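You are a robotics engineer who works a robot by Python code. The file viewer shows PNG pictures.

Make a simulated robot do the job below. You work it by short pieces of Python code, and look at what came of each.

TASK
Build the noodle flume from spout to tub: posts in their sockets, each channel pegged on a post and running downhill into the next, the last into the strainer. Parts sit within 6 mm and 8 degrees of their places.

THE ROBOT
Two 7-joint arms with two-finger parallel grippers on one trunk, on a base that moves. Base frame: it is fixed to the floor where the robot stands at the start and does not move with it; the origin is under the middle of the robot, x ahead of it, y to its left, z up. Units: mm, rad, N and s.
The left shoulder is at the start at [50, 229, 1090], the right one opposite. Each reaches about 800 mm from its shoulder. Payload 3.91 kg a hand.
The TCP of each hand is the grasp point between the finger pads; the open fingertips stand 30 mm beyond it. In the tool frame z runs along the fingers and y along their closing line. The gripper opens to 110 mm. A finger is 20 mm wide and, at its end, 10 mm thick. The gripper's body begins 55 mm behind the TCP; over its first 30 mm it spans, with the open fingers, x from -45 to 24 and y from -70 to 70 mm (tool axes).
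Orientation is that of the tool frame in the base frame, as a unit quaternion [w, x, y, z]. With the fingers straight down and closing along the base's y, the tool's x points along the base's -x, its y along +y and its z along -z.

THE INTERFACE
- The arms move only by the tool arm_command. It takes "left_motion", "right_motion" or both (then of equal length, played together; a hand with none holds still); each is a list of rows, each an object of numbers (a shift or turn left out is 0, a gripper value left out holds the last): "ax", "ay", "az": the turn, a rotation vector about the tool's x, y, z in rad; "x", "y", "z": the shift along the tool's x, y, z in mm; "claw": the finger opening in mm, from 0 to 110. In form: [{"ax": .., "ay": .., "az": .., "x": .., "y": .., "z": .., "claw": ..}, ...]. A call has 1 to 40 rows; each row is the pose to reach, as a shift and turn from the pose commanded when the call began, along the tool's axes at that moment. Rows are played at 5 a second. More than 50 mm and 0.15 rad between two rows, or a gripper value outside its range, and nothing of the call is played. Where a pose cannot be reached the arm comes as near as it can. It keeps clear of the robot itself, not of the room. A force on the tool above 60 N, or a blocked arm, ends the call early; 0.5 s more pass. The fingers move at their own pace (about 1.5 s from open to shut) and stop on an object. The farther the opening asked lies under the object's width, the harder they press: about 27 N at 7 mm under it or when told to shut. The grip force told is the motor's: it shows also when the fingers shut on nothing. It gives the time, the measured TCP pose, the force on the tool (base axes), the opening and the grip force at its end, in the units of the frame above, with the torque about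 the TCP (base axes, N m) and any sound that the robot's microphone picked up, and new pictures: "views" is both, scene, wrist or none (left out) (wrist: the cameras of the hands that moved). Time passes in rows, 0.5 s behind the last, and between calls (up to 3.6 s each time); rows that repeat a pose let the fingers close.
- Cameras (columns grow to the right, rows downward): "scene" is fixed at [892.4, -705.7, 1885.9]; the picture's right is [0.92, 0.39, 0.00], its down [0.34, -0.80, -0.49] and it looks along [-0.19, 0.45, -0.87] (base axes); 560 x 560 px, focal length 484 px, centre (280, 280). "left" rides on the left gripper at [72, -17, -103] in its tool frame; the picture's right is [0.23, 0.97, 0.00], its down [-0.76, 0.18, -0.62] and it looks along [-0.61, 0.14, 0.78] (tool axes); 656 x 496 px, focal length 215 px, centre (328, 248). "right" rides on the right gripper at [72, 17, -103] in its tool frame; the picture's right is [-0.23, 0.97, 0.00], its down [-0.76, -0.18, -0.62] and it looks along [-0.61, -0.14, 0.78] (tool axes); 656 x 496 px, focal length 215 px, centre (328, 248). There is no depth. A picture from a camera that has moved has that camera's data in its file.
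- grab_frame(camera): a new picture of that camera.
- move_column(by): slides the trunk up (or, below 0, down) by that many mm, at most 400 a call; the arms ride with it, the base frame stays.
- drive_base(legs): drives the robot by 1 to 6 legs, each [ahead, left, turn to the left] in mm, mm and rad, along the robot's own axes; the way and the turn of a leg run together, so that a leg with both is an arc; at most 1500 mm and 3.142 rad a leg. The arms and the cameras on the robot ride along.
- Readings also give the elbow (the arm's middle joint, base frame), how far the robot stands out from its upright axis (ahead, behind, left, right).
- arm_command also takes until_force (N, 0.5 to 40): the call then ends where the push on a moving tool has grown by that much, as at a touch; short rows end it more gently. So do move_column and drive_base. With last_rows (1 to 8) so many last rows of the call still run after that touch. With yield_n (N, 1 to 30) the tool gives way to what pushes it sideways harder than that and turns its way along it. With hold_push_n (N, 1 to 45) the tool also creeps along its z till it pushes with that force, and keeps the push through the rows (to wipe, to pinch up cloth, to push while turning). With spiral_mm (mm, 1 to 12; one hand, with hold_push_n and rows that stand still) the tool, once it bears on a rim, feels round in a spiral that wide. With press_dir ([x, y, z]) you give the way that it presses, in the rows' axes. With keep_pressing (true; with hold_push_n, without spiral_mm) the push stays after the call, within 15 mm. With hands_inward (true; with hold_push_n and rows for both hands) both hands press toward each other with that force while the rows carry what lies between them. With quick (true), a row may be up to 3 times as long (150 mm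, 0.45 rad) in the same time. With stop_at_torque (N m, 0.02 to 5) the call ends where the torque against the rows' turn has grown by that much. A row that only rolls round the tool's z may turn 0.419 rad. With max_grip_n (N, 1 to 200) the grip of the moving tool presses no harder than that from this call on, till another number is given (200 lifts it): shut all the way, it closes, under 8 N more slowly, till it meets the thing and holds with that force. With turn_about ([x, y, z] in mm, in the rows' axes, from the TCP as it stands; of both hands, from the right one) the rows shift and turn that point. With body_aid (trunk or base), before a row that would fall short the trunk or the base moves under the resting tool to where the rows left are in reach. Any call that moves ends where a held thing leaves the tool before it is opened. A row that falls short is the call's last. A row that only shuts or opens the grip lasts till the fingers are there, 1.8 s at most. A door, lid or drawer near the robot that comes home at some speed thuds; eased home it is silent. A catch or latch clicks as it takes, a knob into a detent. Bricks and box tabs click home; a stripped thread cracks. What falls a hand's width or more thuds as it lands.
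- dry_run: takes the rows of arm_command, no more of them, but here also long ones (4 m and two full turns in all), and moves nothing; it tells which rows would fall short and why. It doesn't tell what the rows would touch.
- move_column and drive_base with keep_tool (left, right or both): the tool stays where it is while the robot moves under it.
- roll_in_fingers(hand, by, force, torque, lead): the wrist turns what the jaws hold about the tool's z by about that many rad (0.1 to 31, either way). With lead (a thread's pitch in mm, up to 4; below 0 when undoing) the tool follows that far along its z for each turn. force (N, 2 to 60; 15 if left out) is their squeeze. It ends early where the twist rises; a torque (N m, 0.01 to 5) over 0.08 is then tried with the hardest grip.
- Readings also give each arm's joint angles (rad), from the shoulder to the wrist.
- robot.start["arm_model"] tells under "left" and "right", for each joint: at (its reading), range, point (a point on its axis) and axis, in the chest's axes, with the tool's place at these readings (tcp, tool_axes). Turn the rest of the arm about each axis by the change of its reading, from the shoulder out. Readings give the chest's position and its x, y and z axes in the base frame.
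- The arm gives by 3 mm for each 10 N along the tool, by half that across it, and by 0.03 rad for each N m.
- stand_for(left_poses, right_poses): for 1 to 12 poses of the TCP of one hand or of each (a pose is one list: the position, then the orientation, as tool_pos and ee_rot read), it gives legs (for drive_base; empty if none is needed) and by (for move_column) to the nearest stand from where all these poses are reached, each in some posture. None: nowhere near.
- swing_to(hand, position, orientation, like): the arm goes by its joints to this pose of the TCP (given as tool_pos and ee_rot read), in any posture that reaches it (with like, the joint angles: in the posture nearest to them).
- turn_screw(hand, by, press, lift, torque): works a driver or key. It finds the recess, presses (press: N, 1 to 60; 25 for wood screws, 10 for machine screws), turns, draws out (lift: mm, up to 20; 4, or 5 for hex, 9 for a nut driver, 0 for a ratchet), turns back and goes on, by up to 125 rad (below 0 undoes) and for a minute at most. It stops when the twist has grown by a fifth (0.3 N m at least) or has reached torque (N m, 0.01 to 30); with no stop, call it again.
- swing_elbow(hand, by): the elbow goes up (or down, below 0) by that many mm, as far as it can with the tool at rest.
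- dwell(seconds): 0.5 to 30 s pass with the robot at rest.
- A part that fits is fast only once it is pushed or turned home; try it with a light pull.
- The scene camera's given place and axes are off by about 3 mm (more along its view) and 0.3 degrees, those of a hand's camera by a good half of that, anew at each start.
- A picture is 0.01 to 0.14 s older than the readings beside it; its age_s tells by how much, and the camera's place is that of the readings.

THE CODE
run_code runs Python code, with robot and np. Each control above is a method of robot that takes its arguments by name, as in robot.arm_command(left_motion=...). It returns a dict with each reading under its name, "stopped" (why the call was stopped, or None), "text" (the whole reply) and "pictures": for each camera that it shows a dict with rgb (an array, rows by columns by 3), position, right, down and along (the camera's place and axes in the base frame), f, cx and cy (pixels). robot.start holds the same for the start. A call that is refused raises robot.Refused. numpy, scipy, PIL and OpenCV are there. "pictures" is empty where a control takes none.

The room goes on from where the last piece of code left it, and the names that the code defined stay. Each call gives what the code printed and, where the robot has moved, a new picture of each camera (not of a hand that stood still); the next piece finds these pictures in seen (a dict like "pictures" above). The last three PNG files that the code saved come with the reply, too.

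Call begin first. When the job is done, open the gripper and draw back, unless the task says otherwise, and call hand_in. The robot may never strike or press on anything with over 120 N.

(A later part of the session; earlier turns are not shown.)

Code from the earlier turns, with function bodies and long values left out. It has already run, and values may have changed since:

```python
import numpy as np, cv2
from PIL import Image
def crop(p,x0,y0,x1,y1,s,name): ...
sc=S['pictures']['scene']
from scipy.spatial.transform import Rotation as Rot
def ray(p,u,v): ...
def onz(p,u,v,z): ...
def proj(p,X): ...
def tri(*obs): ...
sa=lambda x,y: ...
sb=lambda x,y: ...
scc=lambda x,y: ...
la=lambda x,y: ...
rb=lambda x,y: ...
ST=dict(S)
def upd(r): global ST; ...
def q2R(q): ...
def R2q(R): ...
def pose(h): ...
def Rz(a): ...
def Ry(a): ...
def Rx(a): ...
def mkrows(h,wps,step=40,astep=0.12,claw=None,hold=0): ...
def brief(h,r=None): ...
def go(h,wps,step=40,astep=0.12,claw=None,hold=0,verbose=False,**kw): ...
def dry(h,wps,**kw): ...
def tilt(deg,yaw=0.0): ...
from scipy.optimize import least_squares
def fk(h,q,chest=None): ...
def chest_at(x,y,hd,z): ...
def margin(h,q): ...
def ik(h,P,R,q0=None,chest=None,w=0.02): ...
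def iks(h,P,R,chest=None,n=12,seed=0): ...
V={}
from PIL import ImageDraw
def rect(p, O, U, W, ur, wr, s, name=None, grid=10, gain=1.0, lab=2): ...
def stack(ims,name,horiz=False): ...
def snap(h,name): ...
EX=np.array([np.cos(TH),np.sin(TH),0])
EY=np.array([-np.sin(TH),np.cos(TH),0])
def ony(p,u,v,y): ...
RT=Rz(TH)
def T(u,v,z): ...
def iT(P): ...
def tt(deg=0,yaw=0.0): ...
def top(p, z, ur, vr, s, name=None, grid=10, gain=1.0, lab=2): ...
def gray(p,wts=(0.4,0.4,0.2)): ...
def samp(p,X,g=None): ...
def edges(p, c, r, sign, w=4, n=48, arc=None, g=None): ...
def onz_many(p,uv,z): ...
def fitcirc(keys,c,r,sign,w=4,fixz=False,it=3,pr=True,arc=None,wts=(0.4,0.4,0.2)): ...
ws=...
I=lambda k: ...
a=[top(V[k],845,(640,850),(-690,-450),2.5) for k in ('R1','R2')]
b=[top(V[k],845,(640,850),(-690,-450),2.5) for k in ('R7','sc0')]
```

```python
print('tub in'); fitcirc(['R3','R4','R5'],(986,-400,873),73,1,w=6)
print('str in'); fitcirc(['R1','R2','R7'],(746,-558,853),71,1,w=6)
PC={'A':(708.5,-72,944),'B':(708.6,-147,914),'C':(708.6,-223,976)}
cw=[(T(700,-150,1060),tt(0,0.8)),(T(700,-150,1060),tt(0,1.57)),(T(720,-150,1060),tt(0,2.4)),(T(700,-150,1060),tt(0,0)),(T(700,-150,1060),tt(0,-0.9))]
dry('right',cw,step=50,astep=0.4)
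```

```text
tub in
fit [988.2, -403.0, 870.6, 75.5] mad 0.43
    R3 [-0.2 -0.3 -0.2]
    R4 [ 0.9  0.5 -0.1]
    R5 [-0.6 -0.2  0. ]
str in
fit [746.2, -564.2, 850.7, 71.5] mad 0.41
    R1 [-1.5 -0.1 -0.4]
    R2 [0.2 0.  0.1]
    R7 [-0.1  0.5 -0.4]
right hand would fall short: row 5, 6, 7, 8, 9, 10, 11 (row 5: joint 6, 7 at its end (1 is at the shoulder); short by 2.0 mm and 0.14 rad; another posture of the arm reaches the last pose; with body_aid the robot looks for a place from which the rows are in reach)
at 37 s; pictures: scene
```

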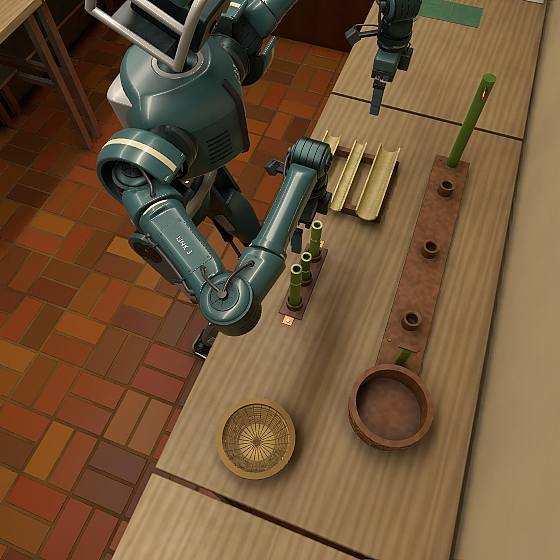

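```python
cw=[(T(700,-150,1060),tt(0,0.8)),(T(708,-150,1060),tt(0,-0.7)),(T(708,-160,1060),tt(0,-1.57)),(T(740,-150,1060),tt(0,-2.3)),(T(730,-150,1060),tt(0,-3.1))]
r=dry('right',cw,step=50,astep=0.4)
if 'every row' in r['text']:
    for i,w in enumerate(cw):
        r=go('right',[w],hold=4,astep=0.14); snap('right','RC%d'%(i+1))
        if r['stopped']: break
    stack([I('RC1'),I('RC2')],'a.png',True)
    stack([I('RC3'),I('RC4')],'b.png',True)
```

```text
every row is in reach
right t 38.8 pos [ 704.7 -122.4 1062.2] q [0.002, -0.407, 0.913, -0.001] F [-0.2, -0.5, -0.4] M [0.02, 0.01, 0.02] open 109.9 grip 0.1 stopped None
right t 41.9 pos [ 712.7 -121.  1060.7] q [-0.002, 0.325, 0.946, -0.003] F [-0.6, -0.7, 0.3] M [0.03, -0.01, 0.01] open 109.9 grip 0.0 stopped None
right t 44.2 pos [ 713.4 -133.3 1059.7] q [0.001, 0.694, 0.72, 0.0] F [-0.1, -0.4, -0.2] M [0.0, 0.01, -0.01] open 109.9 grip 0.1 stopped None
right t 46.3 pos [ 746.3 -120.7 1060.6] q [0.0, 0.904, 0.427, 0.004] F [0.1, -0.6, 0.4] M [-0.01, 0.0, 0.01] open 109.9 grip 0.0 stopped None
right t 48.4 pos [ 735.3 -121.7 1060.9] q [0.0, 0.999, 0.042, -0.005] F [-0.8, 0.1, -0.8] M [-0.01, -0.01, 0.0] open 109.9 grip 0.1 stopped None
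at 48 s; pictures: scene, right, a.png, b.png
```

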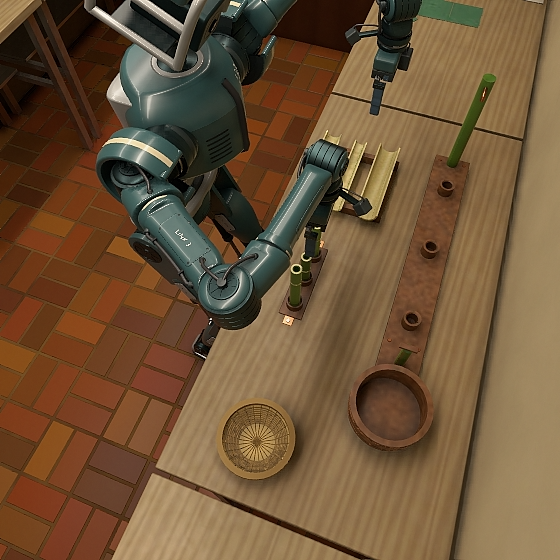

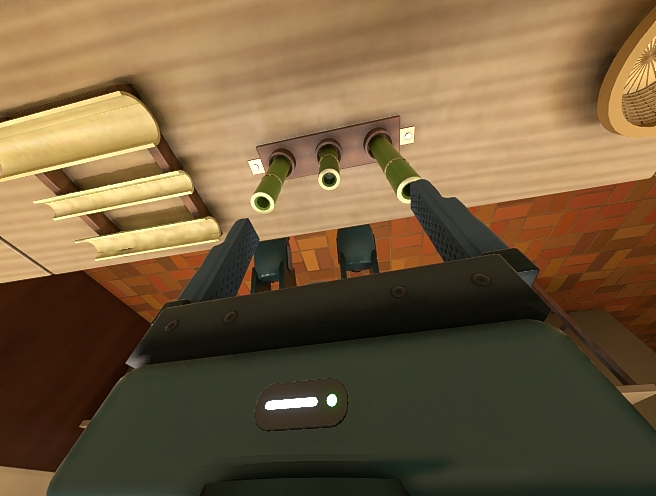

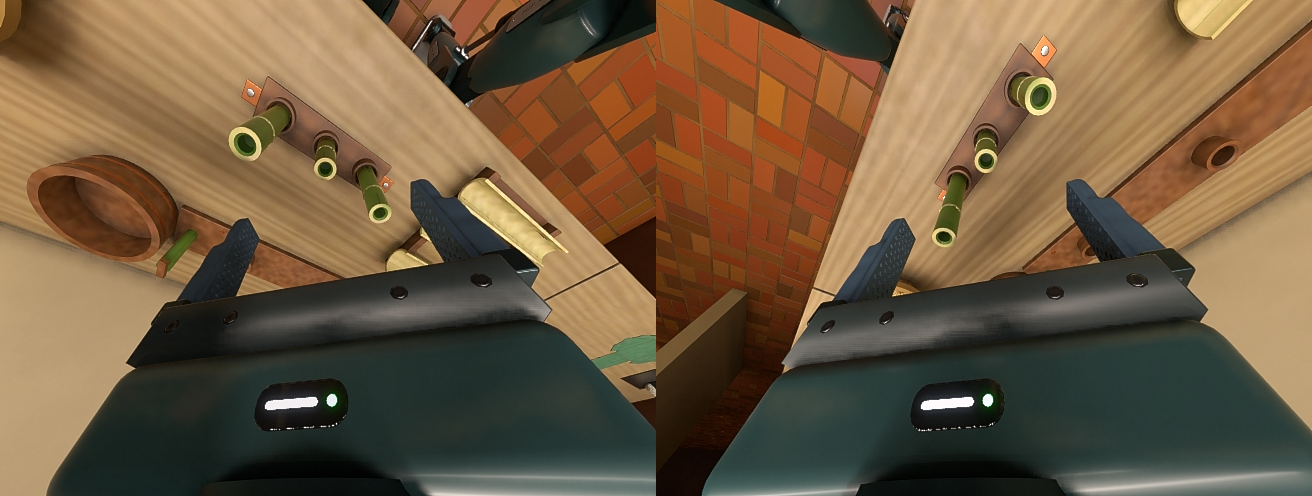

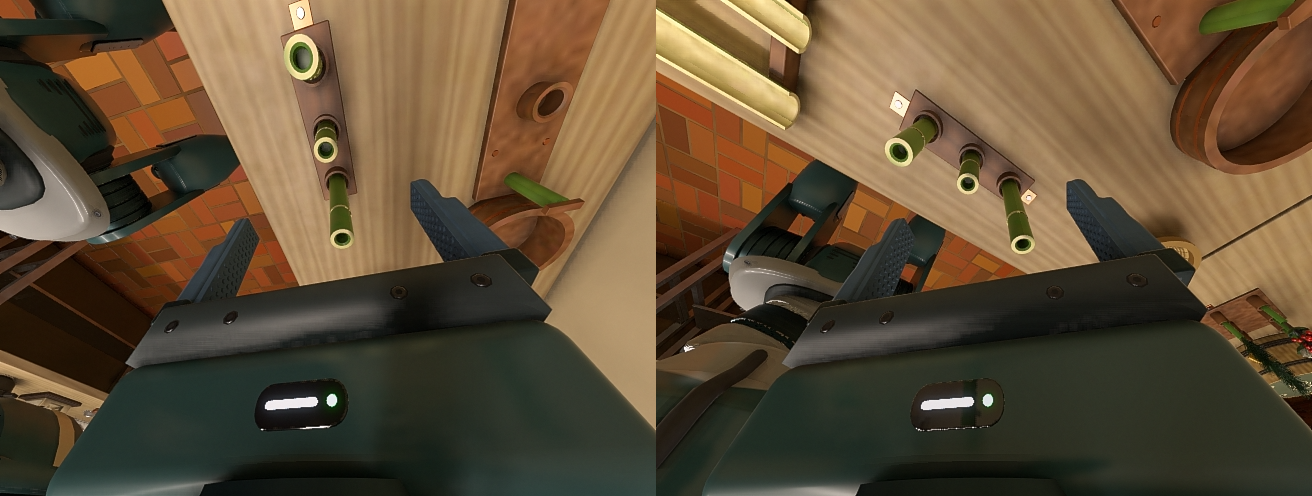

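```python
r=go('right',[(T(720,-300,1100),tt(0,-1.6)),(T(700,-480,1100),tt(0,-0.3))],hold=3,astep=0.14); snap('right','R8')
cw=[(T(700,-80,1070),tt(0,0)),(T(708,-100,1060),tt(0,0.8)),(T(708,-100,1060),tt(0,1.57)),(T(730,-100,1060),tt(0,2.4)),(T(730,-100,1060),tt(0,3.1))]
r=dry('left',cw,step=50,astep=0.4)
if 'every row' in r['text']:
    for i,w in enumerate(cw):
        r=go('left',[w],hold=4,astep=0.14); snap('left','LC%d'%(i+1))
        if r['stopped']: break
    stack([I('LC1'),I('LC2')],'a.png',True)
    stack([I('LC3'),I('LC4')],'b.png',True)
print(ST['left_joint angles'])
```

```text
right t 53.3 pos [ 715.5 -452.9 1098.2] q [0.002, 0.13, 0.992, 0.001] F [-0.5, -0.4, 0.2] M [-0.02, -0.01, -0.03] open 109.9 grip 0.0 stopped None
every row is in reach
left t 55.9 pos [ 702.8  -50.2 1072.2] q [-0.004, -0.016, 1.0, 0.001] F [-0.6, 0.2, 0.0] M [0.02, 0.0, -0.03] open 110.0 grip 0.2 stopped None
left t 57.9 pos [ 713.3  -74.4 1060. ] q [0.0, -0.406, 0.914, 0.0] F [0.3, -0.2, -1.0] M [-0.02, 0.0, 0.02] open 110.0 grip 0.1 stopped None
left t 60.0 pos [ 709.5  -71.9 1058.5] q [0.001, 0.721, -0.693, 0.003] F [0.2, 0.6, -0.2] M [0.01, -0.02, 0.02] open 110.0 grip 0.0 stopped None
left t 62.1 pos [ 735.9  -71.3 1059.3] q [-0.002, 0.939, -0.343, -0.001] F [0.5, -0.4, 0.3] M [0.0, -0.02, 0.0] open 110.0 grip 0.0 stopped None
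left t 64.6 pos [ 731.   -71.6 1061.9] q [-0.002, 1.0, 0.0, -0.002] F [-0.3, -0.2, 0.5] M [-0.01, 0.0, 0.05] open 110.0 grip 0.0 stopped None
[2.438, -0.155, -2.26, 1.71, -0.559, 0.93, 1.127]
at 65 s; pictures: scene, right, left, a.png, b.png
```

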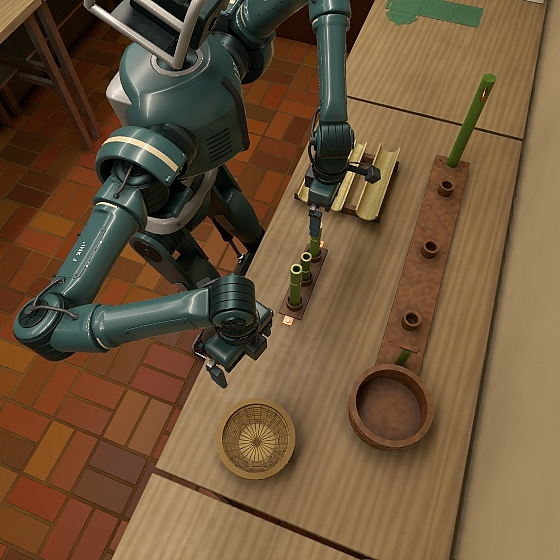

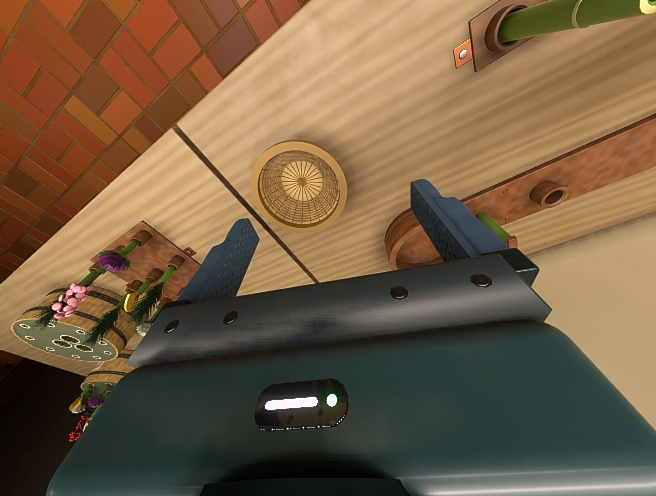

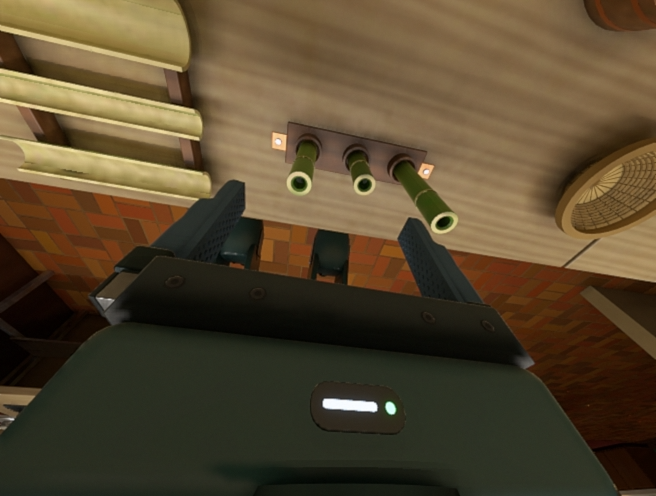

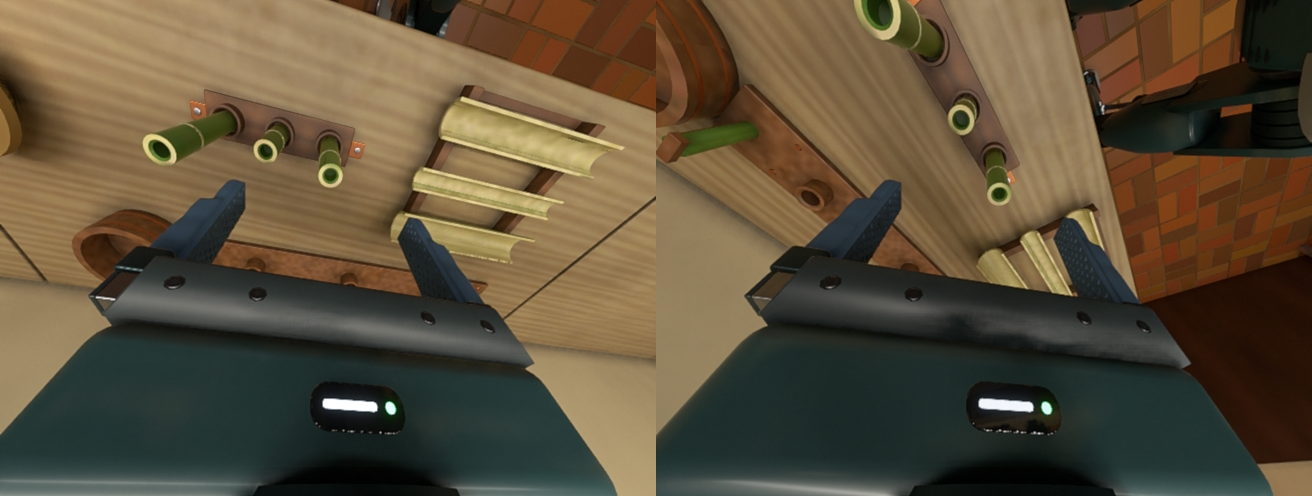

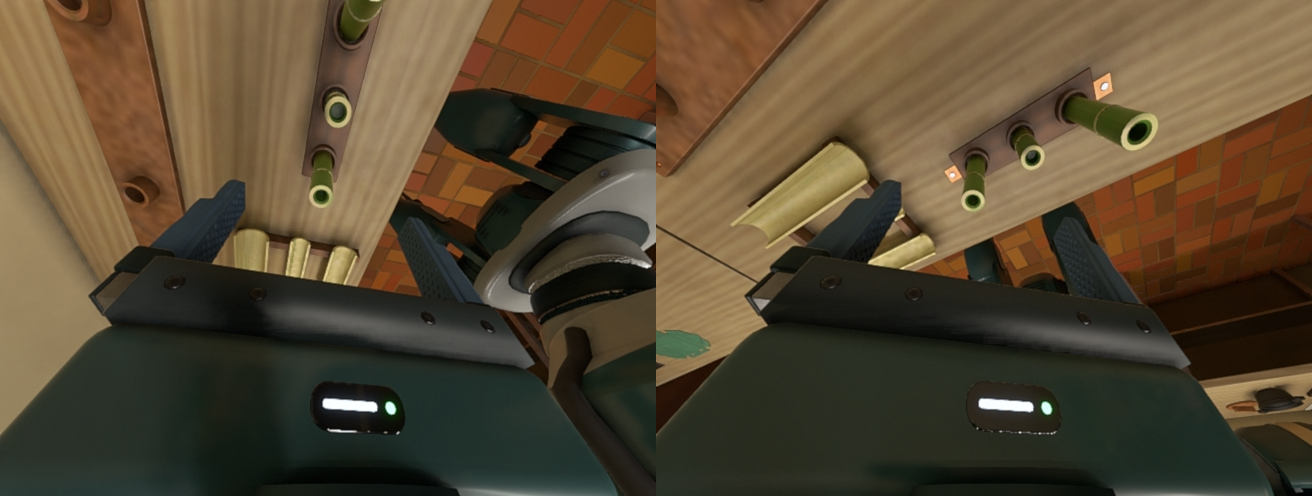

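```python
def ringfind(p,c,r0=8,r1=12,srch=7,wts=(0.7,0.3,0),sgn=1):
    s=4; n=int((r1+srch+4)*s); ax=np.arange(-n,n+1)/s
    X=T(*c)+ax[:,None,None]*EX+ax[None,:,None]*EY
    Im=samp(p,X,gray(p,wts)).astype(np.float32)
    m=int((r1+3)*s); a2=np.arange(-m,m+1)/s; rr=np.hypot(a2[:,None],a2[None,:])
    t=cv2.GaussianBlur(((rr>r0)&(rr<r1)).astype(np.float32),(0,0),2)*sgn
    res=cv2.matchTemplate(Im,t,cv2.TM_CCOEFF_NORMED)
    i,j=np.unravel_index(res.argmax(),res.shape); k=(res.shape[0]-1)/2
    return np.array([c[0]+(i-k)/s,c[1]+(j-k)/s,c[2]]),res.max()
def inview(p,X,m=14):
    z=(np.array(X)-p['position'])@p['along']
    u,v=proj(p,X); return z>0 and m<u<p['rgb'].shape[1]-m and m<v<(262 if p['f']<300 else 550)
OBS=[]
for k in ['R7','RC1','RC2','RC3','RC4','RC5','L6','LC1','LC2','LC3','LC4','LC5','sc0']:
    for nm,c in PC.items():
        if not inview(V[k],T(*c)): continue
        c2,q=ringfind(V[k],c)
        if q>0.6: OBS.append((k,nm,proj(V[k],T(*c2))))
        print(k,nm,c2-np.array(c),'%.2f'%q,end=' | ')
    print()
LM={k:np.array(v,float) for k,v in PC.items()}
LM.update(s1=np.array([988,258,841.]),s2=np.array([988,39,841.]),s3=np.array([988,-180,841.]),tub=np.array([988,-403,871.]),str=np.array([746,-564,851.]))
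for nm,ks,rad in (('s1',['L1','L2','L3','L4','L5'],13.6),('s2',['L2','L4','R5','R6','sc0'],13.6),('s3',['L1','L5','R3','R4','R5','R6','R8','RC3','LC2','sc0'],13.6),('tub',['R3','R4','R5','RC1','sc0'],75.5),('str',['R1','R2','R7','R8','sc0'],71.5)):
    for k in ks:
        x=fitcirc([k],LM[nm],rad,1,w=6,fixz=True,pr=False); x[2]=LM[nm][2]
        print(nm,k,x-np.r_[LM[nm],rad])
        if abs(x[3]-rad)<1.5: OBS.append((k,nm,proj(V[k],T(*x[:3]))))
```

```text
R7 A [ 0.8 -0.2  0. ] 0.67 | R7 B [ 0.2 -1.5  0. ] 0.72 | R7 C [ 0.8 -1.2  0. ] 0.67 | 
RC1 A [ 0.5 -0.2  0. ] 0.60 | RC1 B [-0.5 -1.8  0. ] 0.66 | RC1 C [ 0.2 -2.2  0. ] 0.64 | 
RC2 A [ 0.2 -0.8  0. ] 0.67 | RC2 B [-0.2 -1.5  0. ] 0.71 | RC2 C [ 0.2 -1.5  0. ] 0.56 | 
RC3 A [-0.5 -1.2  0. ] 0.63 | RC3 B [-1.  -2.2  0. ] 0.68 | RC3 C [-1.  -2.8  0. ] 0.51 | 
RC4 A [-3.  -0.5  0. ] 0.56 | RC4 B [-2.5 -2.   0. ] 0.55 | RC4 C [-2.8 -2.5  0. ] 0.55 | 
RC5 A [-2.   0.5  0. ] 0.58 | RC5 B [-1.8 -0.8  0. ] 0.56 | RC5 C [-1.5  0.2  0. ] 0.38 | 
L6 A [ 0.5 -7.   0. ] 0.77 | 
LC1 A [ 1.2 -1.2  0. ] 0.70 | LC1 B [ 0.  -2.8  0. ] 0.69 | LC1 C [ 0.2 -3.8  0. ] 0.66 | 
LC2 A [ 0.2 -0.2  0. ] 0.61 | LC2 B [-0.8 -2.   0. ] 0.73 | LC2 C [ 0.  -1.2  0. ] 0.42 | 
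LC3 A [ 0.8 -1.8  0. ] 0.55 | LC3 B [ 0.  -3.8  0. ] 0.69 | 
LC4 A [-0.5 -1.5  0. ] 0.57 | LC4 B [-0.5 -2.5  0. ] 0.57 | LC4 C [-0.8 -2.5  0. ] 0.56 | 
LC5 A [-1.  -1.5  0. ] 0.59 | LC5 B [-0.8 -2.5  0. ] 0.57 | LC5 C [-1.2 -2.8  0. ] 0.62 | 
sc0 A [1.  0.8 0. ] 0.68 | sc0 B [0.8 0.  0. ] 0.72 | sc0 C [0.8 0.8 0. ] 0.71 | 
s1 L1 [-1.  -0.1  0.   0.3]
s1 L2 [-0.3 -0.6  0.   0.2]
s1 L3 [-0.4 -1.5  0.   0.3]
s1 L4 [-0.3 -1.   0.  -0.2]
s1 L5 [-0.2 -0.3  0.  -0.4]
s2 L2 [ 0.7 -1.1  0.   0.2]
s2 L4 [ 0.  -1.2  0.   0.2]
s2 R5 [-1.9  2.9  0.   0.2]
s2 R6 [0.4 2.9 0.  0. ]
s2 sc0 [1.2 0.4 0.  0. ]
s3 L1 [ 1.5 -2.4  0.  -0.1]
s3 L5 [0.6 0.5 0.  0.2]
s3 R3 [-0.5  2.3  0.  -0. ]
s3 R4 [0.4 3.7 0.  0.2]
s3 R5 [-1.1  2.4  0.   0.2]
s3 R6 [1.2 2.6 0.  0.2]
s3 R8 [-1.3  3.9  0.  -0.1]
s3 RC3 [1.2 2.3 0.  0.1]
s3 LC2 [ 2.6  0.4  0.  -0.1]
s3 sc0 [0.9 1.3 0.  0.5]
tub R3 [-0.2 -0.4  0.  -0.4]
tub R4 [ 0.9  0.5  0.  -0.3]
tub R5 [-0.6  0.3  0.  -0.2]
tub RC1 [ 1.2 -0.5  0.  -0.3]
tub sc0 [ 1.1 -0.4  0.  -0.6]
str R1 [-1.9 -0.2  0.  -0.8]
str R2 [ 0.3 -0.1  0.   0. ]
str R7 [ 2.7 -8.2  0.  -0.6]
str R8 [-1.1 -1.8  0.  -0.6]
str sc0 [-1.6  1.7  0.  -1.9]
at 65 s; pictures: none, as the robot has not moved
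```

```python
def camof(k): return 'scene' if V[k]['f']>300 else ('left' if (k[0] in 'Ls') else 'right')
def corr(p,x):
    C=np.array([p['right'],p['down'],p['along']],float).T
    C2=C@Rot.from_rotvec(x[3:6]).as_matrix()
    q=dict(p); q['position']=np.array(p['position'])+C@x[:3]; q['right'],q['down'],q['along']=C2.T
    return q
RAW=dict(V)
names=list(LM); cams=['left','right','scene']; views=sorted({o[0] for o in OBS if camof(o[0])!='scene'})
def unpack(y):
    return {c:y[6*i:6*i+6]*np.r_[1,1,1,1e-3,1e-3,1e-3] for i,c in enumerate(cams)},{n:y[18+3*i:21+3*i] for i,n in enumerate(names)},{k:y[18+3*len(names)+6*i:24+3*len(names)+6*i]*np.r_[1,1,1,1e-3,1e-3,1e-3] for i,k in enumerate(views)}
def res(y):
    C,L,W=unpack(y); out=[]
    P={k:corr(RAW[k],C[camof(k)]+W.get(k,0)) for k in {o[0] for o in OBS}}
    for k,n,uv in OBS: out+=list((proj(P[k],T(*L[n]))-uv)/0.3)
    for c in cams:
        s=1.0 if c=='scene' else 0.6
        out+=list(C[c][:3]/(3*s))+list(C[c][3:]/(0.0052*s))
    for k in views: out+=list(W[k][:3]/0.4)+list(W[k][3:]/0.0015)
    return np.array(out)
y0=np.r_[np.zeros(18),np.concatenate([LM[n] for n in names]),np.zeros(6*len(views))]
s=least_squares(res,y0,loss='soft_l1',max_nfev=15)
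CAL,LM2,W=unpack(s.x)
for c in cams: print(c,CAL[c][:3],CAL[c][3:]*1000)
for n in names: print(n,LM2[n])
print('px rms',np.sqrt(np.mean(s.fun[:2*len(OBS)]**2))*0.3)
print('view rms',np.sqrt(np.mean([W[k][:3]**2 for k in views])),1000*np.sqrt(np.mean([W[k][3:]**2 for k in views])))
```

```text
left [ 0.  -0.8  2.3] [0.  0.6 0.8]
right [-0.2 -0.5  1.7] [-0.4 -1.2  2.5]
scene [-0.6  0.2 -0.1] [-0.1 -0.6 -1.3]
A [708.5 -73.8 946.4]
B [ 708.  -148.8  915.3]
C [ 708.1 -224.1  977. ]
s1 [987.8 257.  839.8]
s2 [987.8  39.4 841. ]
s3 [ 988.2 -178.6  841.1]
tub [ 988.4 -403.3  869.8]
str [ 744.6 -564.5  854.1]
px rms 0.15878580262334674
view rms 0.29007420934909334 0.4560802151842495
at 65 s; pictures: none, as the robot has not moved
```

```python
OBS=[o for o in OBS if o[1] not in 'ABC']
for k in ['R7','RC1','RC2','RC3','RC4','RC5','L6','LC1','LC2','LC3','LC4','LC5','sc0']:
    for nm in 'ABC':
        c=LM2[nm]
        if not inview(V[k],T(*c)): continue
        c2,q=ringfind(V[k],c,8.5,13)
        x=fitcirc([k],c2,8.5,1,w=2.5,fixz=True,pr=False,wts=(1,0,0)); x[2]=c[2]
        if abs(x[3]-8.4)<0.7 and (k,nm)!=('RC5','C'): OBS.append((k,nm,proj(V[k],T(*x[:3]))))
        print(k,nm,(x-np.r_[c,0])[[0,1,3]],'%.2f'%q,end=' | ')
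    print()
views=sorted({o[0] for o in OBS if camof(o[0])!='scene'})
y0=np.r_[np.zeros(18),np.concatenate([LM2[n] for n in names]),np.zeros(6*len(views))]
s=least_squares(res,y0,loss='soft_l1',max_nfev=15)
CAL,LM2,W=unpack(s.x)
for c in cams: print(c,CAL[c][:3],CAL[c][3:]*1000)
for n in names: print(n,LM2[n])
print('px rms',np.sqrt(np.mean(s.fun[:2*len(OBS)]**2))*0.3)
print('view rms',np.sqrt(np.mean([W[k][:3]**2 for k in views])),1000*np.sqrt(np.mean([W[k][3:]**2 for k in views])))
for k in RAW: V[k]=corr(RAW[k],CAL[camof(k)])
def snap(h,name):
    RAW[name]=robot.grab_frame(camera=h)['pictures'][h]; V[name]=corr(RAW[name],CAL[h]); return V[name]
stack([top(V[k],LM2['A'][2],(690,728),(-93,-55),10,grid=5) for k in ('RC2','RC3','LC1')],'a.png',True)
```

```text
R7 A [-0.1  1.1  8.7] 0.83 | R7 B [0.8 0.4 8.8] 0.87 | R7 C [ 1.5 -0.2  8.8] 0.78 | 
RC1 A [-0.3  0.9  8.8] 0.75 | RC1 B [ 0.5 -0.2  8.8] 0.79 | RC1 C [ 1.  -1.2  8.9] 0.79 | 
RC2 A [-0.2  1.1  8.8] 0.84 | RC2 B [0.6 0.6 8.7] 0.86 | RC2 C [ 1.  -0.3  8.7] 0.65 | 
RC3 A [-0.9  0.5  8.8] 0.77 | RC3 B [-0.1 -0.4  8.7] 0.84 | RC3 C [ 0.  -1.6  8.8] 0.59 | 
RC4 A [-2.6  1.1  8.7] 0.70 | RC4 B [-1.4  0.   8.7] 0.68 | RC4 C [-1.7 -1.3  8.7] 0.67 | 
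RC5 A [-1.5  1.9  8.6] 0.72 | RC5 B [-0.6  0.9  8.7] 0.69 | RC5 C [-0.8 -0.2  9. ] 0.37 | 
L6 A [ 0.2 -3.5  8.6] 0.93 | 
LC1 A [0.5 0.4 8.6] 0.87 | LC1 B [ 0.7 -0.8  8.6] 0.84 | LC1 C [ 1.1 -2.4  8.7] 0.80 | 
LC2 A [-0.2  1.   8.5] 0.74 | LC2 B [ 0.2 -0.3  8.6] 0.89 | 
LC3 A [ 0.5 -0.5  8.5] 0.66 | LC3 B [ 1.  -1.9  8.6] 0.85 | 
LC4 A [-0.   0.   8.4] 0.68 | LC4 B [ 0.8 -0.7  8.5] 0.68 | LC4 C [ 0.2 -1.3  8.6] 0.67 | 
LC5 A [-0.8  0.2  8.5] 0.72 | LC5 B [ 0.1 -0.6  8.4] 0.67 | LC5 C [-0.1 -1.6  8.4] 0.73 | 
sc0 A [1.  1.1 8. ] 0.74 | sc0 B [1.8 1.1 8.2] 0.80 | sc0 C [1.4 1.4 8.2] 0.79 | 
left [-0.3  0.5  0.6] [-0.5  0.9  1.8]
right [0.3 0.3 0.2] [-0.6 -2.2  3.3]
scene [-1.2 -0.6 -1.2] [ 0.4 -0.1 -1.1]
A [708.3 -73.7 949.4]
B [ 708.4 -148.7  918.1]
C [ 708.3 -223.7  979.9]
s1 [987.9 256.8 842.2]
s2 [987.8  39.2 843. ]
s3 [ 988.  -178.6  843.1]
tub [ 988.1 -403.   871.9]
str [ 743.6 -563.5  858. ]
px rms 0.11524387446920412
view rms 0.23336798569980877 0.8138781136820963
at 65 s; pictures: a.png
```

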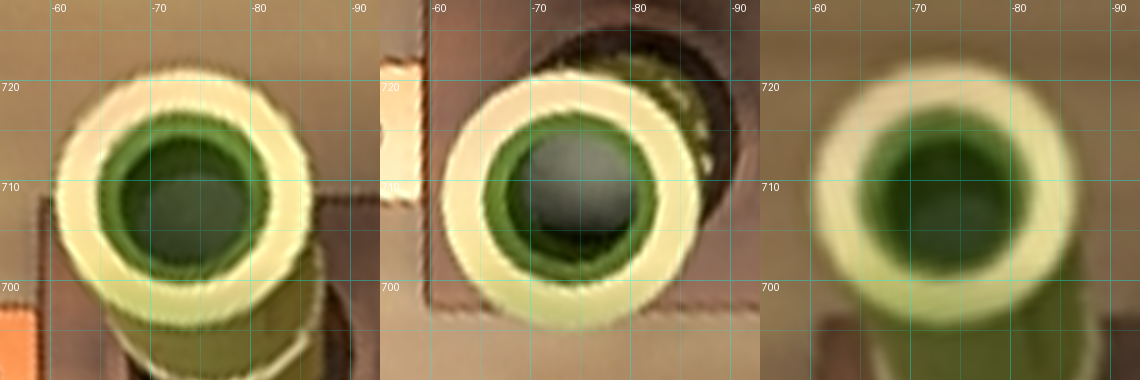

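```python
def tp(h): return iT(pose(h)[0])
def rerr(h,R): return Rot.from_matrix(pose(h)[1]@R.T).as_rotvec()
def brief(h,r=None):
    p,R=pose(h)
    print(h,'t',ST['time'],'uvz',iT(p),'zaxis',np.round(RT.T@R[:,2],3).tolist(),'yaxis',np.round(RT.T@R[:,1],3).tolist(),'F',ST.get(h+'_ft_force'),'M',ST[h+'_moment'],'open',ST[h+'_opening'],'grip',ST[h+'_gripper_force'],'stopped',ST['stopped'])
def fine(h,P,R,tol=0.6,atol=0.005,n=3,**kw):
    for i in range(n):
        if np.linalg.norm(pose(h)[0]-P)<tol and np.linalg.norm(rerr(h,R))<atol: break
        r=go(h,[(P,R)],hold=2,step=15,**kw)
        if r['stopped']: break
def claw(h,w,n=3,**kw):
    r=upd(robot.arm_command(**{h+'_motion':[dict(claw=float(w)) for _ in range(n)]},**kw))
    if r['stopped']: print(r['text'])
    else: brief(h)
    return r
SK={1:(987.9,256.8),2:(987.9,39.1),3:(988.0,-178.6)}
PO={k:LM2[k].copy() for k in 'ABC'}
Y90=tt(0,np.pi/2)
C=PO['C']
r=dry('left',[(T(C[0],C[1],1050),Y90),(T(C[0],C[1],960),Y90),(T(C[0],C[1],1030),Y90),(T(850,-200,1050),Y90),(T(940,100,1050),Y90),(T(*SK[1],1020),Y90),(T(*SK[1],960),Y90)],step=100,astep=0.4)
if 'every row' in r['text']:
    go('left',[(T(C[0],C[1],1050),Y90)],claw=64,hold=3,astep=0.14)
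    fine('left',T(C[0],C[1],1025),Y90)
    snap('left','LgC'); print(ST['left_joint angles'])
    fitcirc(['LgC'],C,8.5,1,w=2.5,fixz=True,wts=(1,0,0))
```

```text
every row is in reach
left t 67.5 uvz [ 709.5 -224.1 1049.3] zaxis [0.001, -0.001, -1.0] yaxis [-1.0, 0.005, -0.001] F [-0.2, -0.4, -0.2] M [0.0, -0.01, -0.01] open 64.2 grip 0.0 stopped None
left t 68.4 uvz [ 707.7 -222.6 1024.1] zaxis [0.003, -0.0, -1.0] yaxis [-1.0, -0.006, -0.003] F [0.4, -0.5, -0.3] M [-0.01, 0.01, -0.01] open 64.2 grip 0.1 stopped None
left t 69.1 uvz [ 708.6 -224.8 1023. ] zaxis [0.001, 0.001, -1.0] yaxis [-1.0, 0.002, -0.001] F [0.5, 1.1, 0.5] M [-0.01, 0.0, -0.01] open 64.2 grip 0.1 stopped None
left t 69.8 uvz [ 708.4 -223.4 1028.2] zaxis [0.001, 0.001, -1.0] yaxis [-1.0, 0.002, -0.001] F [-0.7, 0.6, 0.6] M [0.0, -0.01, 0.0] open 64.2 grip 0.2 stopped None
[2.053, -0.375, -1.958, 1.319, -0.953, 1.192, -0.087]
fit [707.3, -224.0, 979.9, 8.5] mad 0.02
at 70 s; pictures: scene, left
```

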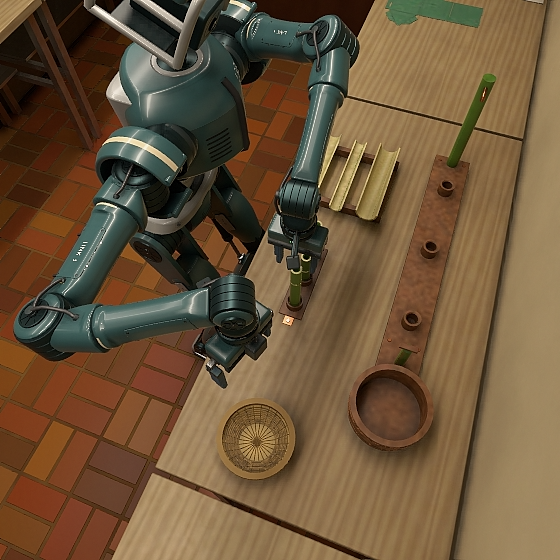

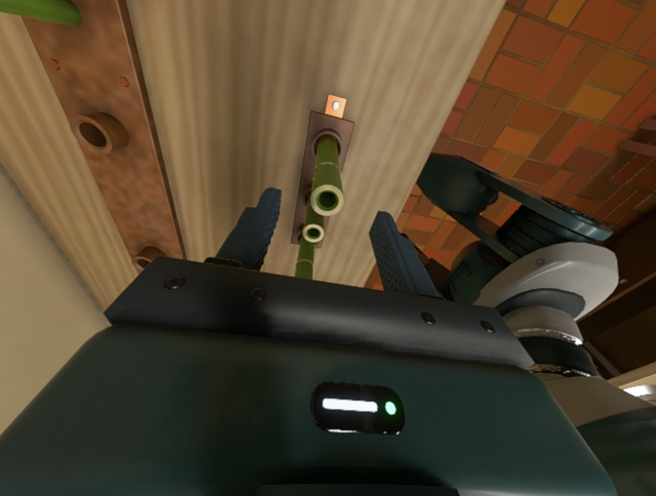

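```python
def show(tag):
    snap('left','tmp'); p=V['tmp']
    x=fitcirc(['tmp'],C,8.5,1,w=2.5,fixz=True,wts=(1,0,0),pr=False)
    print(tag,tp('left'),'px',np.round(proj(p,T(x[0],x[1],C[2])),2).tolist(),'fit',np.round(x[[0,1,3]],2).tolist(),'chest',ST['chest position'])
show('now')
for i in range(3):
    upd(robot.dwell(seconds=0.7)); show('dwell')
for dz in (2,2,-2,-2):
    upd(robot.arm_command(left_motion=[dict(z=dz)]*3)); show('z%+d'%dz)
for dx in (2,-2):
    upd(robot.arm_command(left_motion=[dict(x=dx)]*3)); show('x%+d'%dx)
```

```text
now [ 708.4 -223.4 1028.2] px [327.35, 201.19] fit [707.31, -223.97, 8.48] chest [364.5, -26.7, 1192.8]
dwell [ 708.4 -223.3 1028.1] px [327.46, 201.17] fit [707.23, -223.98, 8.5] chest [364.5, -26.6, 1192.8]
dwell [ 708.4 -223.3 1028.1] px [327.38, 201.2] fit [707.3, -223.97, 8.48] chest [364.5, -26.6, 1192.8]
dwell [ 708.4 -223.3 1028.1] px [327.39, 201.25] fit [707.3, -223.95, 8.48] chest [364.5, -26.6, 1192.8]
z+2 [ 707.9 -224.6 1024.6] px [327.44, 202.37] fit [707.46, -224.03, 8.47] chest [364.5, -26.6, 1192.8]
z+2 [ 708.4 -221.9 1023.4] px [327.48, 203.33] fit [709.66, -222.83, 8.5] chest [364.5, -26.6, 1192.8]
z-2 [ 707.3 -223.4 1026.5] px [327.26, 202.13] fit [708.12, -224.52, 8.48] chest [364.5, -26.6, 1192.8]
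z-2 [ 708.4 -224.  1028.5] px [327.42, 200.97] fit [708.43, -223.76, 8.52] chest [364.6, -26.6, 1192.8]
x+2 [ 708.4 -226.3 1028.5] px [327.77, 203.29] fit [708.32, -223.61, 8.47] chest [364.5, -26.6, 1192.8]
x-2 [ 707.2 -226.  1027.7] px [327.48, 202.22] fit [708.85, -223.02, 8.53] chest [364.5, -26.7, 1192.8]
at 76 s; pictures: scene
```

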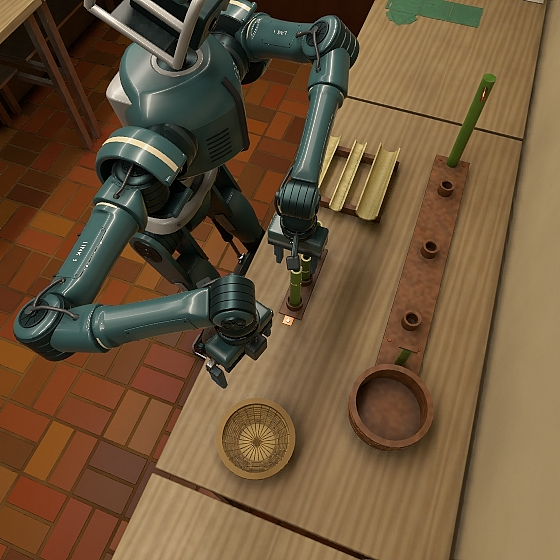

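```python
def meas(h): return np.array(ST[h+'_tool_pos'],float),q2R(ST[h+'_ee_rot'])
EST={h:meas(h) for h in ('left','right')}
EST['left']=(T(708.0,-224.3,1027.8),Y90)
def pose(h): return EST[h]
def resync(*hs):
    for h in hs or ('left','right'): EST[h]=meas(h)
def blend(h,P,R,g):
    p,Rm=meas(h)
    e=Rot.from_matrix(Rm@R.T).as_rotvec()
    if np.linalg.norm(p-P)>5 or np.linalg.norm(e)>0.03:
        print('  (off target by',iT(p-P),np.round(e,3).tolist(),')'); EST[h]=(p,Rm)
    else: EST[h]=(P+g*(p-P),Rot.from_rotvec(g*e).as_matrix()@R)
def brief(h,r=None):
    p,R=meas(h)
    print(h,'t',ST['time'],'uvz',iT(p),'est',iT(EST[h][0]),'z',np.round(RT.T@R[:,2],3).tolist(),'y',np.round(RT.T@R[:,1],3).tolist(),'F',iT(ST.get(h+'_mean force') or ST[h+'_ft_force']),'M',np.round(iT(ST[h+'_moment']),2).tolist(),'open',ST[h+'_opening'],'grip',ST[h+'_gripper_force'],'stop',ST['stopped'])
def upd(r):
    for k in [k for k in ST if 'mean force' in k]: del ST[k]
    for k,v in r.items():
        if k not in('pictures','text'): ST[k]=v
    for ln in r['text'].split('\n'):
        if any(w in ln.lower() for w in ('sound','heard','thud','click','short')): print('  >>',ln)
    return r
def go(h,wps,step=40,astep=0.12,claw=None,hold=2,verbose=False,gain=None,**kw):
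    P0,R0_=EST[h]; P,R=P0,R0_
    for pb,Rb in wps:
        if pb is not None: P=np.array(pb,float)
        if Rb is not None: R=Rb
    rows=mkrows(h,wps,step,astep,claw,hold)
    r=upd(robot.arm_command(**{h+'_motion':rows},**kw))
    if r['stopped'] or 'hold_push_n' in kw or 'yield_n' in kw: EST[h]=meas(h)
    else: blend(h,P,R,gain if gain is not None else 0.25+0.45*min(1,np.linalg.norm(P-P0)/300))
    if verbose: print(r['text'])
    brief(h)
    return r
def tp(h): return iT(EST[h][0])
go('left',[(T(C[0],C[1],990),Y90)],step=15,until_force=8)
go('left',[(T(C[0],C[1],960),Y90)],step=15,until_force=8)
snap('left','LgC2'); fitcirc(['LgC2'],C,8.5,1,w=2.5,fixz=True,wts=(1,0,0))
```

```text
left t 78.2 uvz [ 707.5 -223.1  989.5] est [ 708.1 -223.5  989.8] z [0.0, 0.0, -1.0] y [-1.0, -0.001, 0.0] F [ 0.2  0.1 -0.4] M [-0.0, -0.01, -0.01] open 64.2 grip 0.0 stop None
left t 80.0 uvz [ 708.6 -222.9  959.3] est [ 708.4 -223.5  959.8] z [0.003, -0.0, -1.0] y [-1.0, 0.002, -0.003] F [ 0.1  0.6 -0.4] M [0.04, 0.01, 0.0] open 64.2 grip 0.0 stop None
fit [709.0, -224.3, 979.9, 8.5] mad 0.09
at 80 s; pictures: scene, left
```

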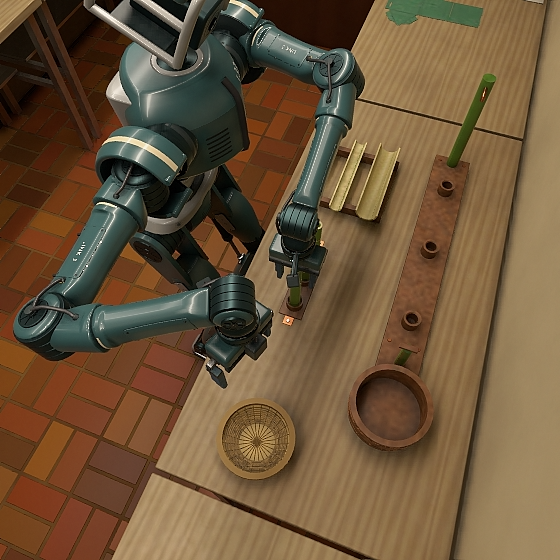

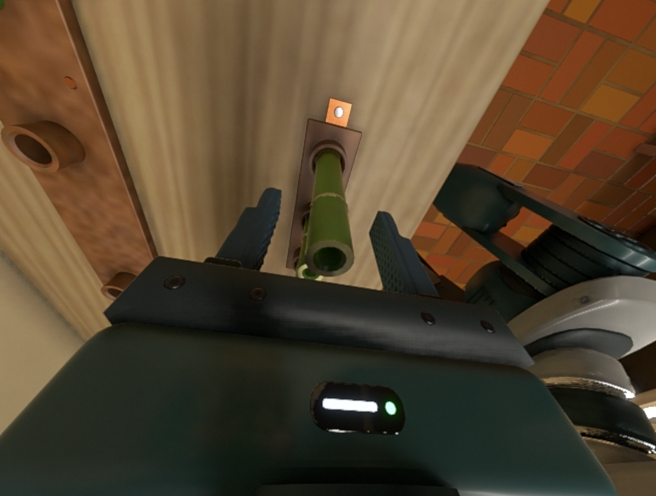

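```python
claw('left',34,3); claw('left',15,4)
snap('left','LgC3'); fitcirc(['LgC3'],C,8.5,1,w=2.5,fixz=True,wts=(1,0,0))
go('left',[(T(C[0],C[1],1000),Y90)],step=10,until_force=12)
if not ST['stopped']:
    go('left',[(T(C[0],C[1],1060),Y90)],step=20)
snap('left','LgC4')
crop(V['LgC4'],250,90,410,300,5,'a.png')
```

```text
left t 81.2 uvz [ 708.6 -222.9  959.3] est [ 708.4 -223.5  959.8] z [0.0, 0.0, -1.0] y [-1.0, 0.002, 0.0] F [ 0.  -0.2 -0.2] M [0.01, 0.03, -0.01] open 34.4 grip 0.1 stop None
left t 82.6 uvz [ 708.5 -222.9  959.4] est [ 708.4 -223.5  959.8] z [0.0, 0.0, -1.0] y [-1.0, 0.002, 0.0] F [-0.   0.2  0. ] M [-0.01, -0.02, -0.03] open 25.3 grip 26.2 stop None
fit [709.5, -224.5, 979.9, 8.5] mad 0.07
left t 84.8 uvz [ 707.9 -223.  1000.4] est [ 708.2 -223.5 1000.1] z [0.0, 0.0, -1.0] y [-1.0, 0.002, 0.0] F [ 0.7  0.2 -0.2] M [0.01, 0.03, 0.01] open 25.3 grip 26.9 stop None
left t 85.9 uvz [ 709.9 -225.3 1059.9] est [ 708.9 -224.3 1060. ] z [0.0, 0.0, -1.0] y [-1.0, 0.002, 0.0] F [-0.2  0.1  0.1] M [0.02, 0.01, 0.0] open 25.3 grip 26.9 stop None
at 86 s; pictures: scene, left, a.png
```

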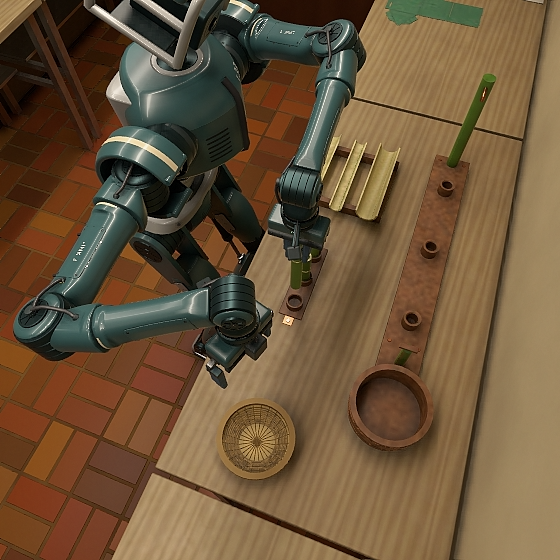

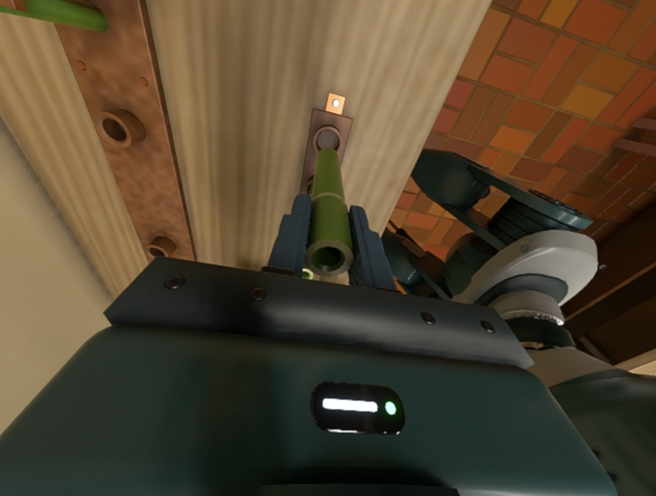

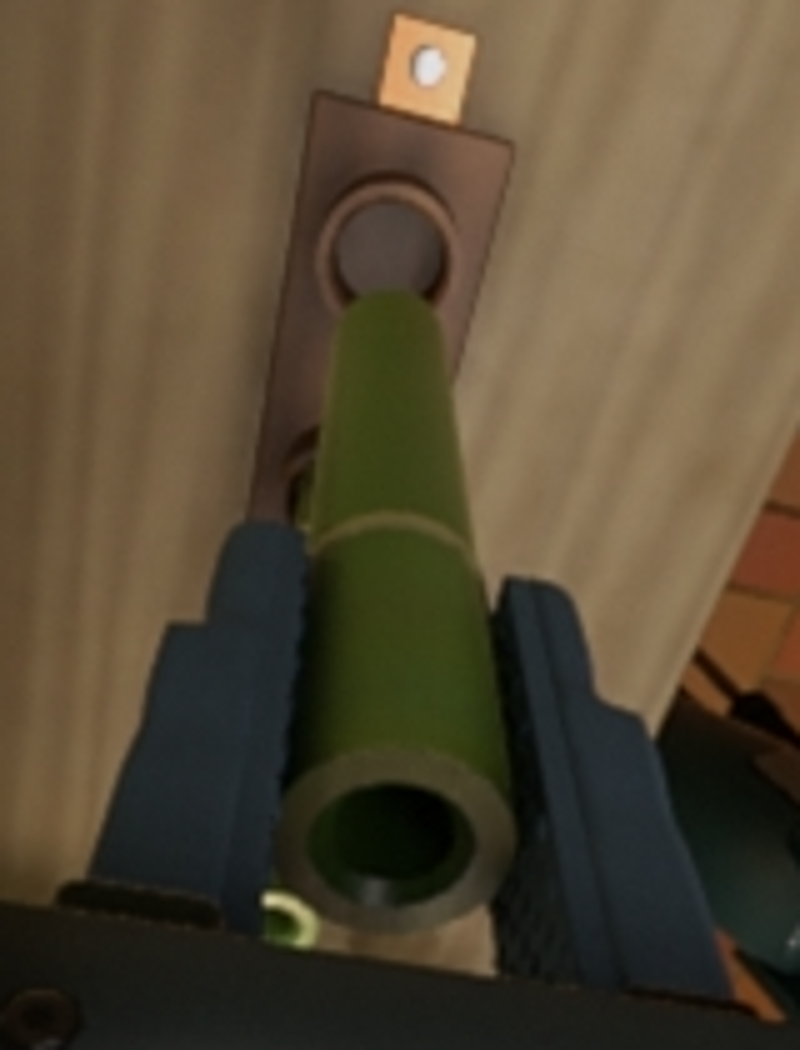

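```python
def overlay(p,box,s,curves,name=None,gain=1.0):
    x0,y0,x1,y1=box
    a=p['rgb']
    if gain!=1: a=(255*(a/255.)**(1/gain)).astype(np.uint8)
    im=Image.fromarray(a).crop(box).resize((int((x1-x0)*s),int((y1-y0)*s)),Image.BICUBIC); d=ImageDraw.Draw(im)
    for X,col in curves:
        uv=(proj(p,X)-[x0,y0])*s
        for q in uv: d.ellipse([q[0]-1,q[1]-1,q[0]+1,q[1]+1],fill=col)
    if name: im.save(name)
    return im
def circ(P,r,R=np.eye(3),n=40):
    a=np.linspace(0,2*np.pi,n,endpoint=False); return P+(np.c_[r*np.cos(a),r*np.sin(a),0*a])@R.T
go('left',[(T(860,-215,1060),Y90),(T(930,60,1060),Y90),(T(SK[1][0],200,1050),Y90)],step=35)
go('left',[(T(*SK[1],1030),Y90)],step=20)
go('left',[(T(*SK[1],1010),Y90)],step=15,until_force=6)
print(ST['left_joint angles'],ST['left_elbow'])
snap('left','LpC'); P,R=meas('left')
overlay(V['LpC'],(280,110,380,220),9,[(circ(P+R@[0,0,153],13,R),'red'),(circ(T(*SK[1],846),21),'cyan')],'a.png',1.4)
```

```text
>> left hand out of reach, approached as far as the arm can: row 5 (row 5: joint 2 at its end (1 is at the shoulder); short by 18.0 mm and 0.0 rad)
  (off target by [-146.9 -412.4   10.4] [-0.007, 0.004, 0.003] )
left t 87.5 uvz [ 841.  -212.4 1060.4] est [ 841.  -212.4 1060.4] z [-0.004, -0.007, -1.0] y [-1.0, -0.003, 0.004] F [ 0.3  0.6 -0.6] M [-0.01, -0.05, 0.02] open 25.3 grip 27.0 stop None
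left t 92.9 uvz [ 987.6  257.1 1030.7] est [ 987.7  257.  1030.5] z [0.007, 0.001, -1.0] y [-1.0, -0.003, -0.007] F [-0.2  0.7 -0.5] M [-0.03, 0.0, 0.02] open 25.3 grip 26.7 stop None
left t 94.3 uvz [ 988.7  255.1 1011.2] est [ 988.1  256.3 1010.3] z [0.0, 0.0, -1.0] y [-1.0, 0.005, 0.0] F [-0.3 -0.1 -0.9] M [-0.0, -0.01, -0.02] open 25.3 grip 26.7 stop None
[1.618, 0.503, -1.658, 0.785, -1.497, 1.553, -1.292] [683.3, 345.0, 1205.1]
at 94 s; pictures: scene, left, a.png
```

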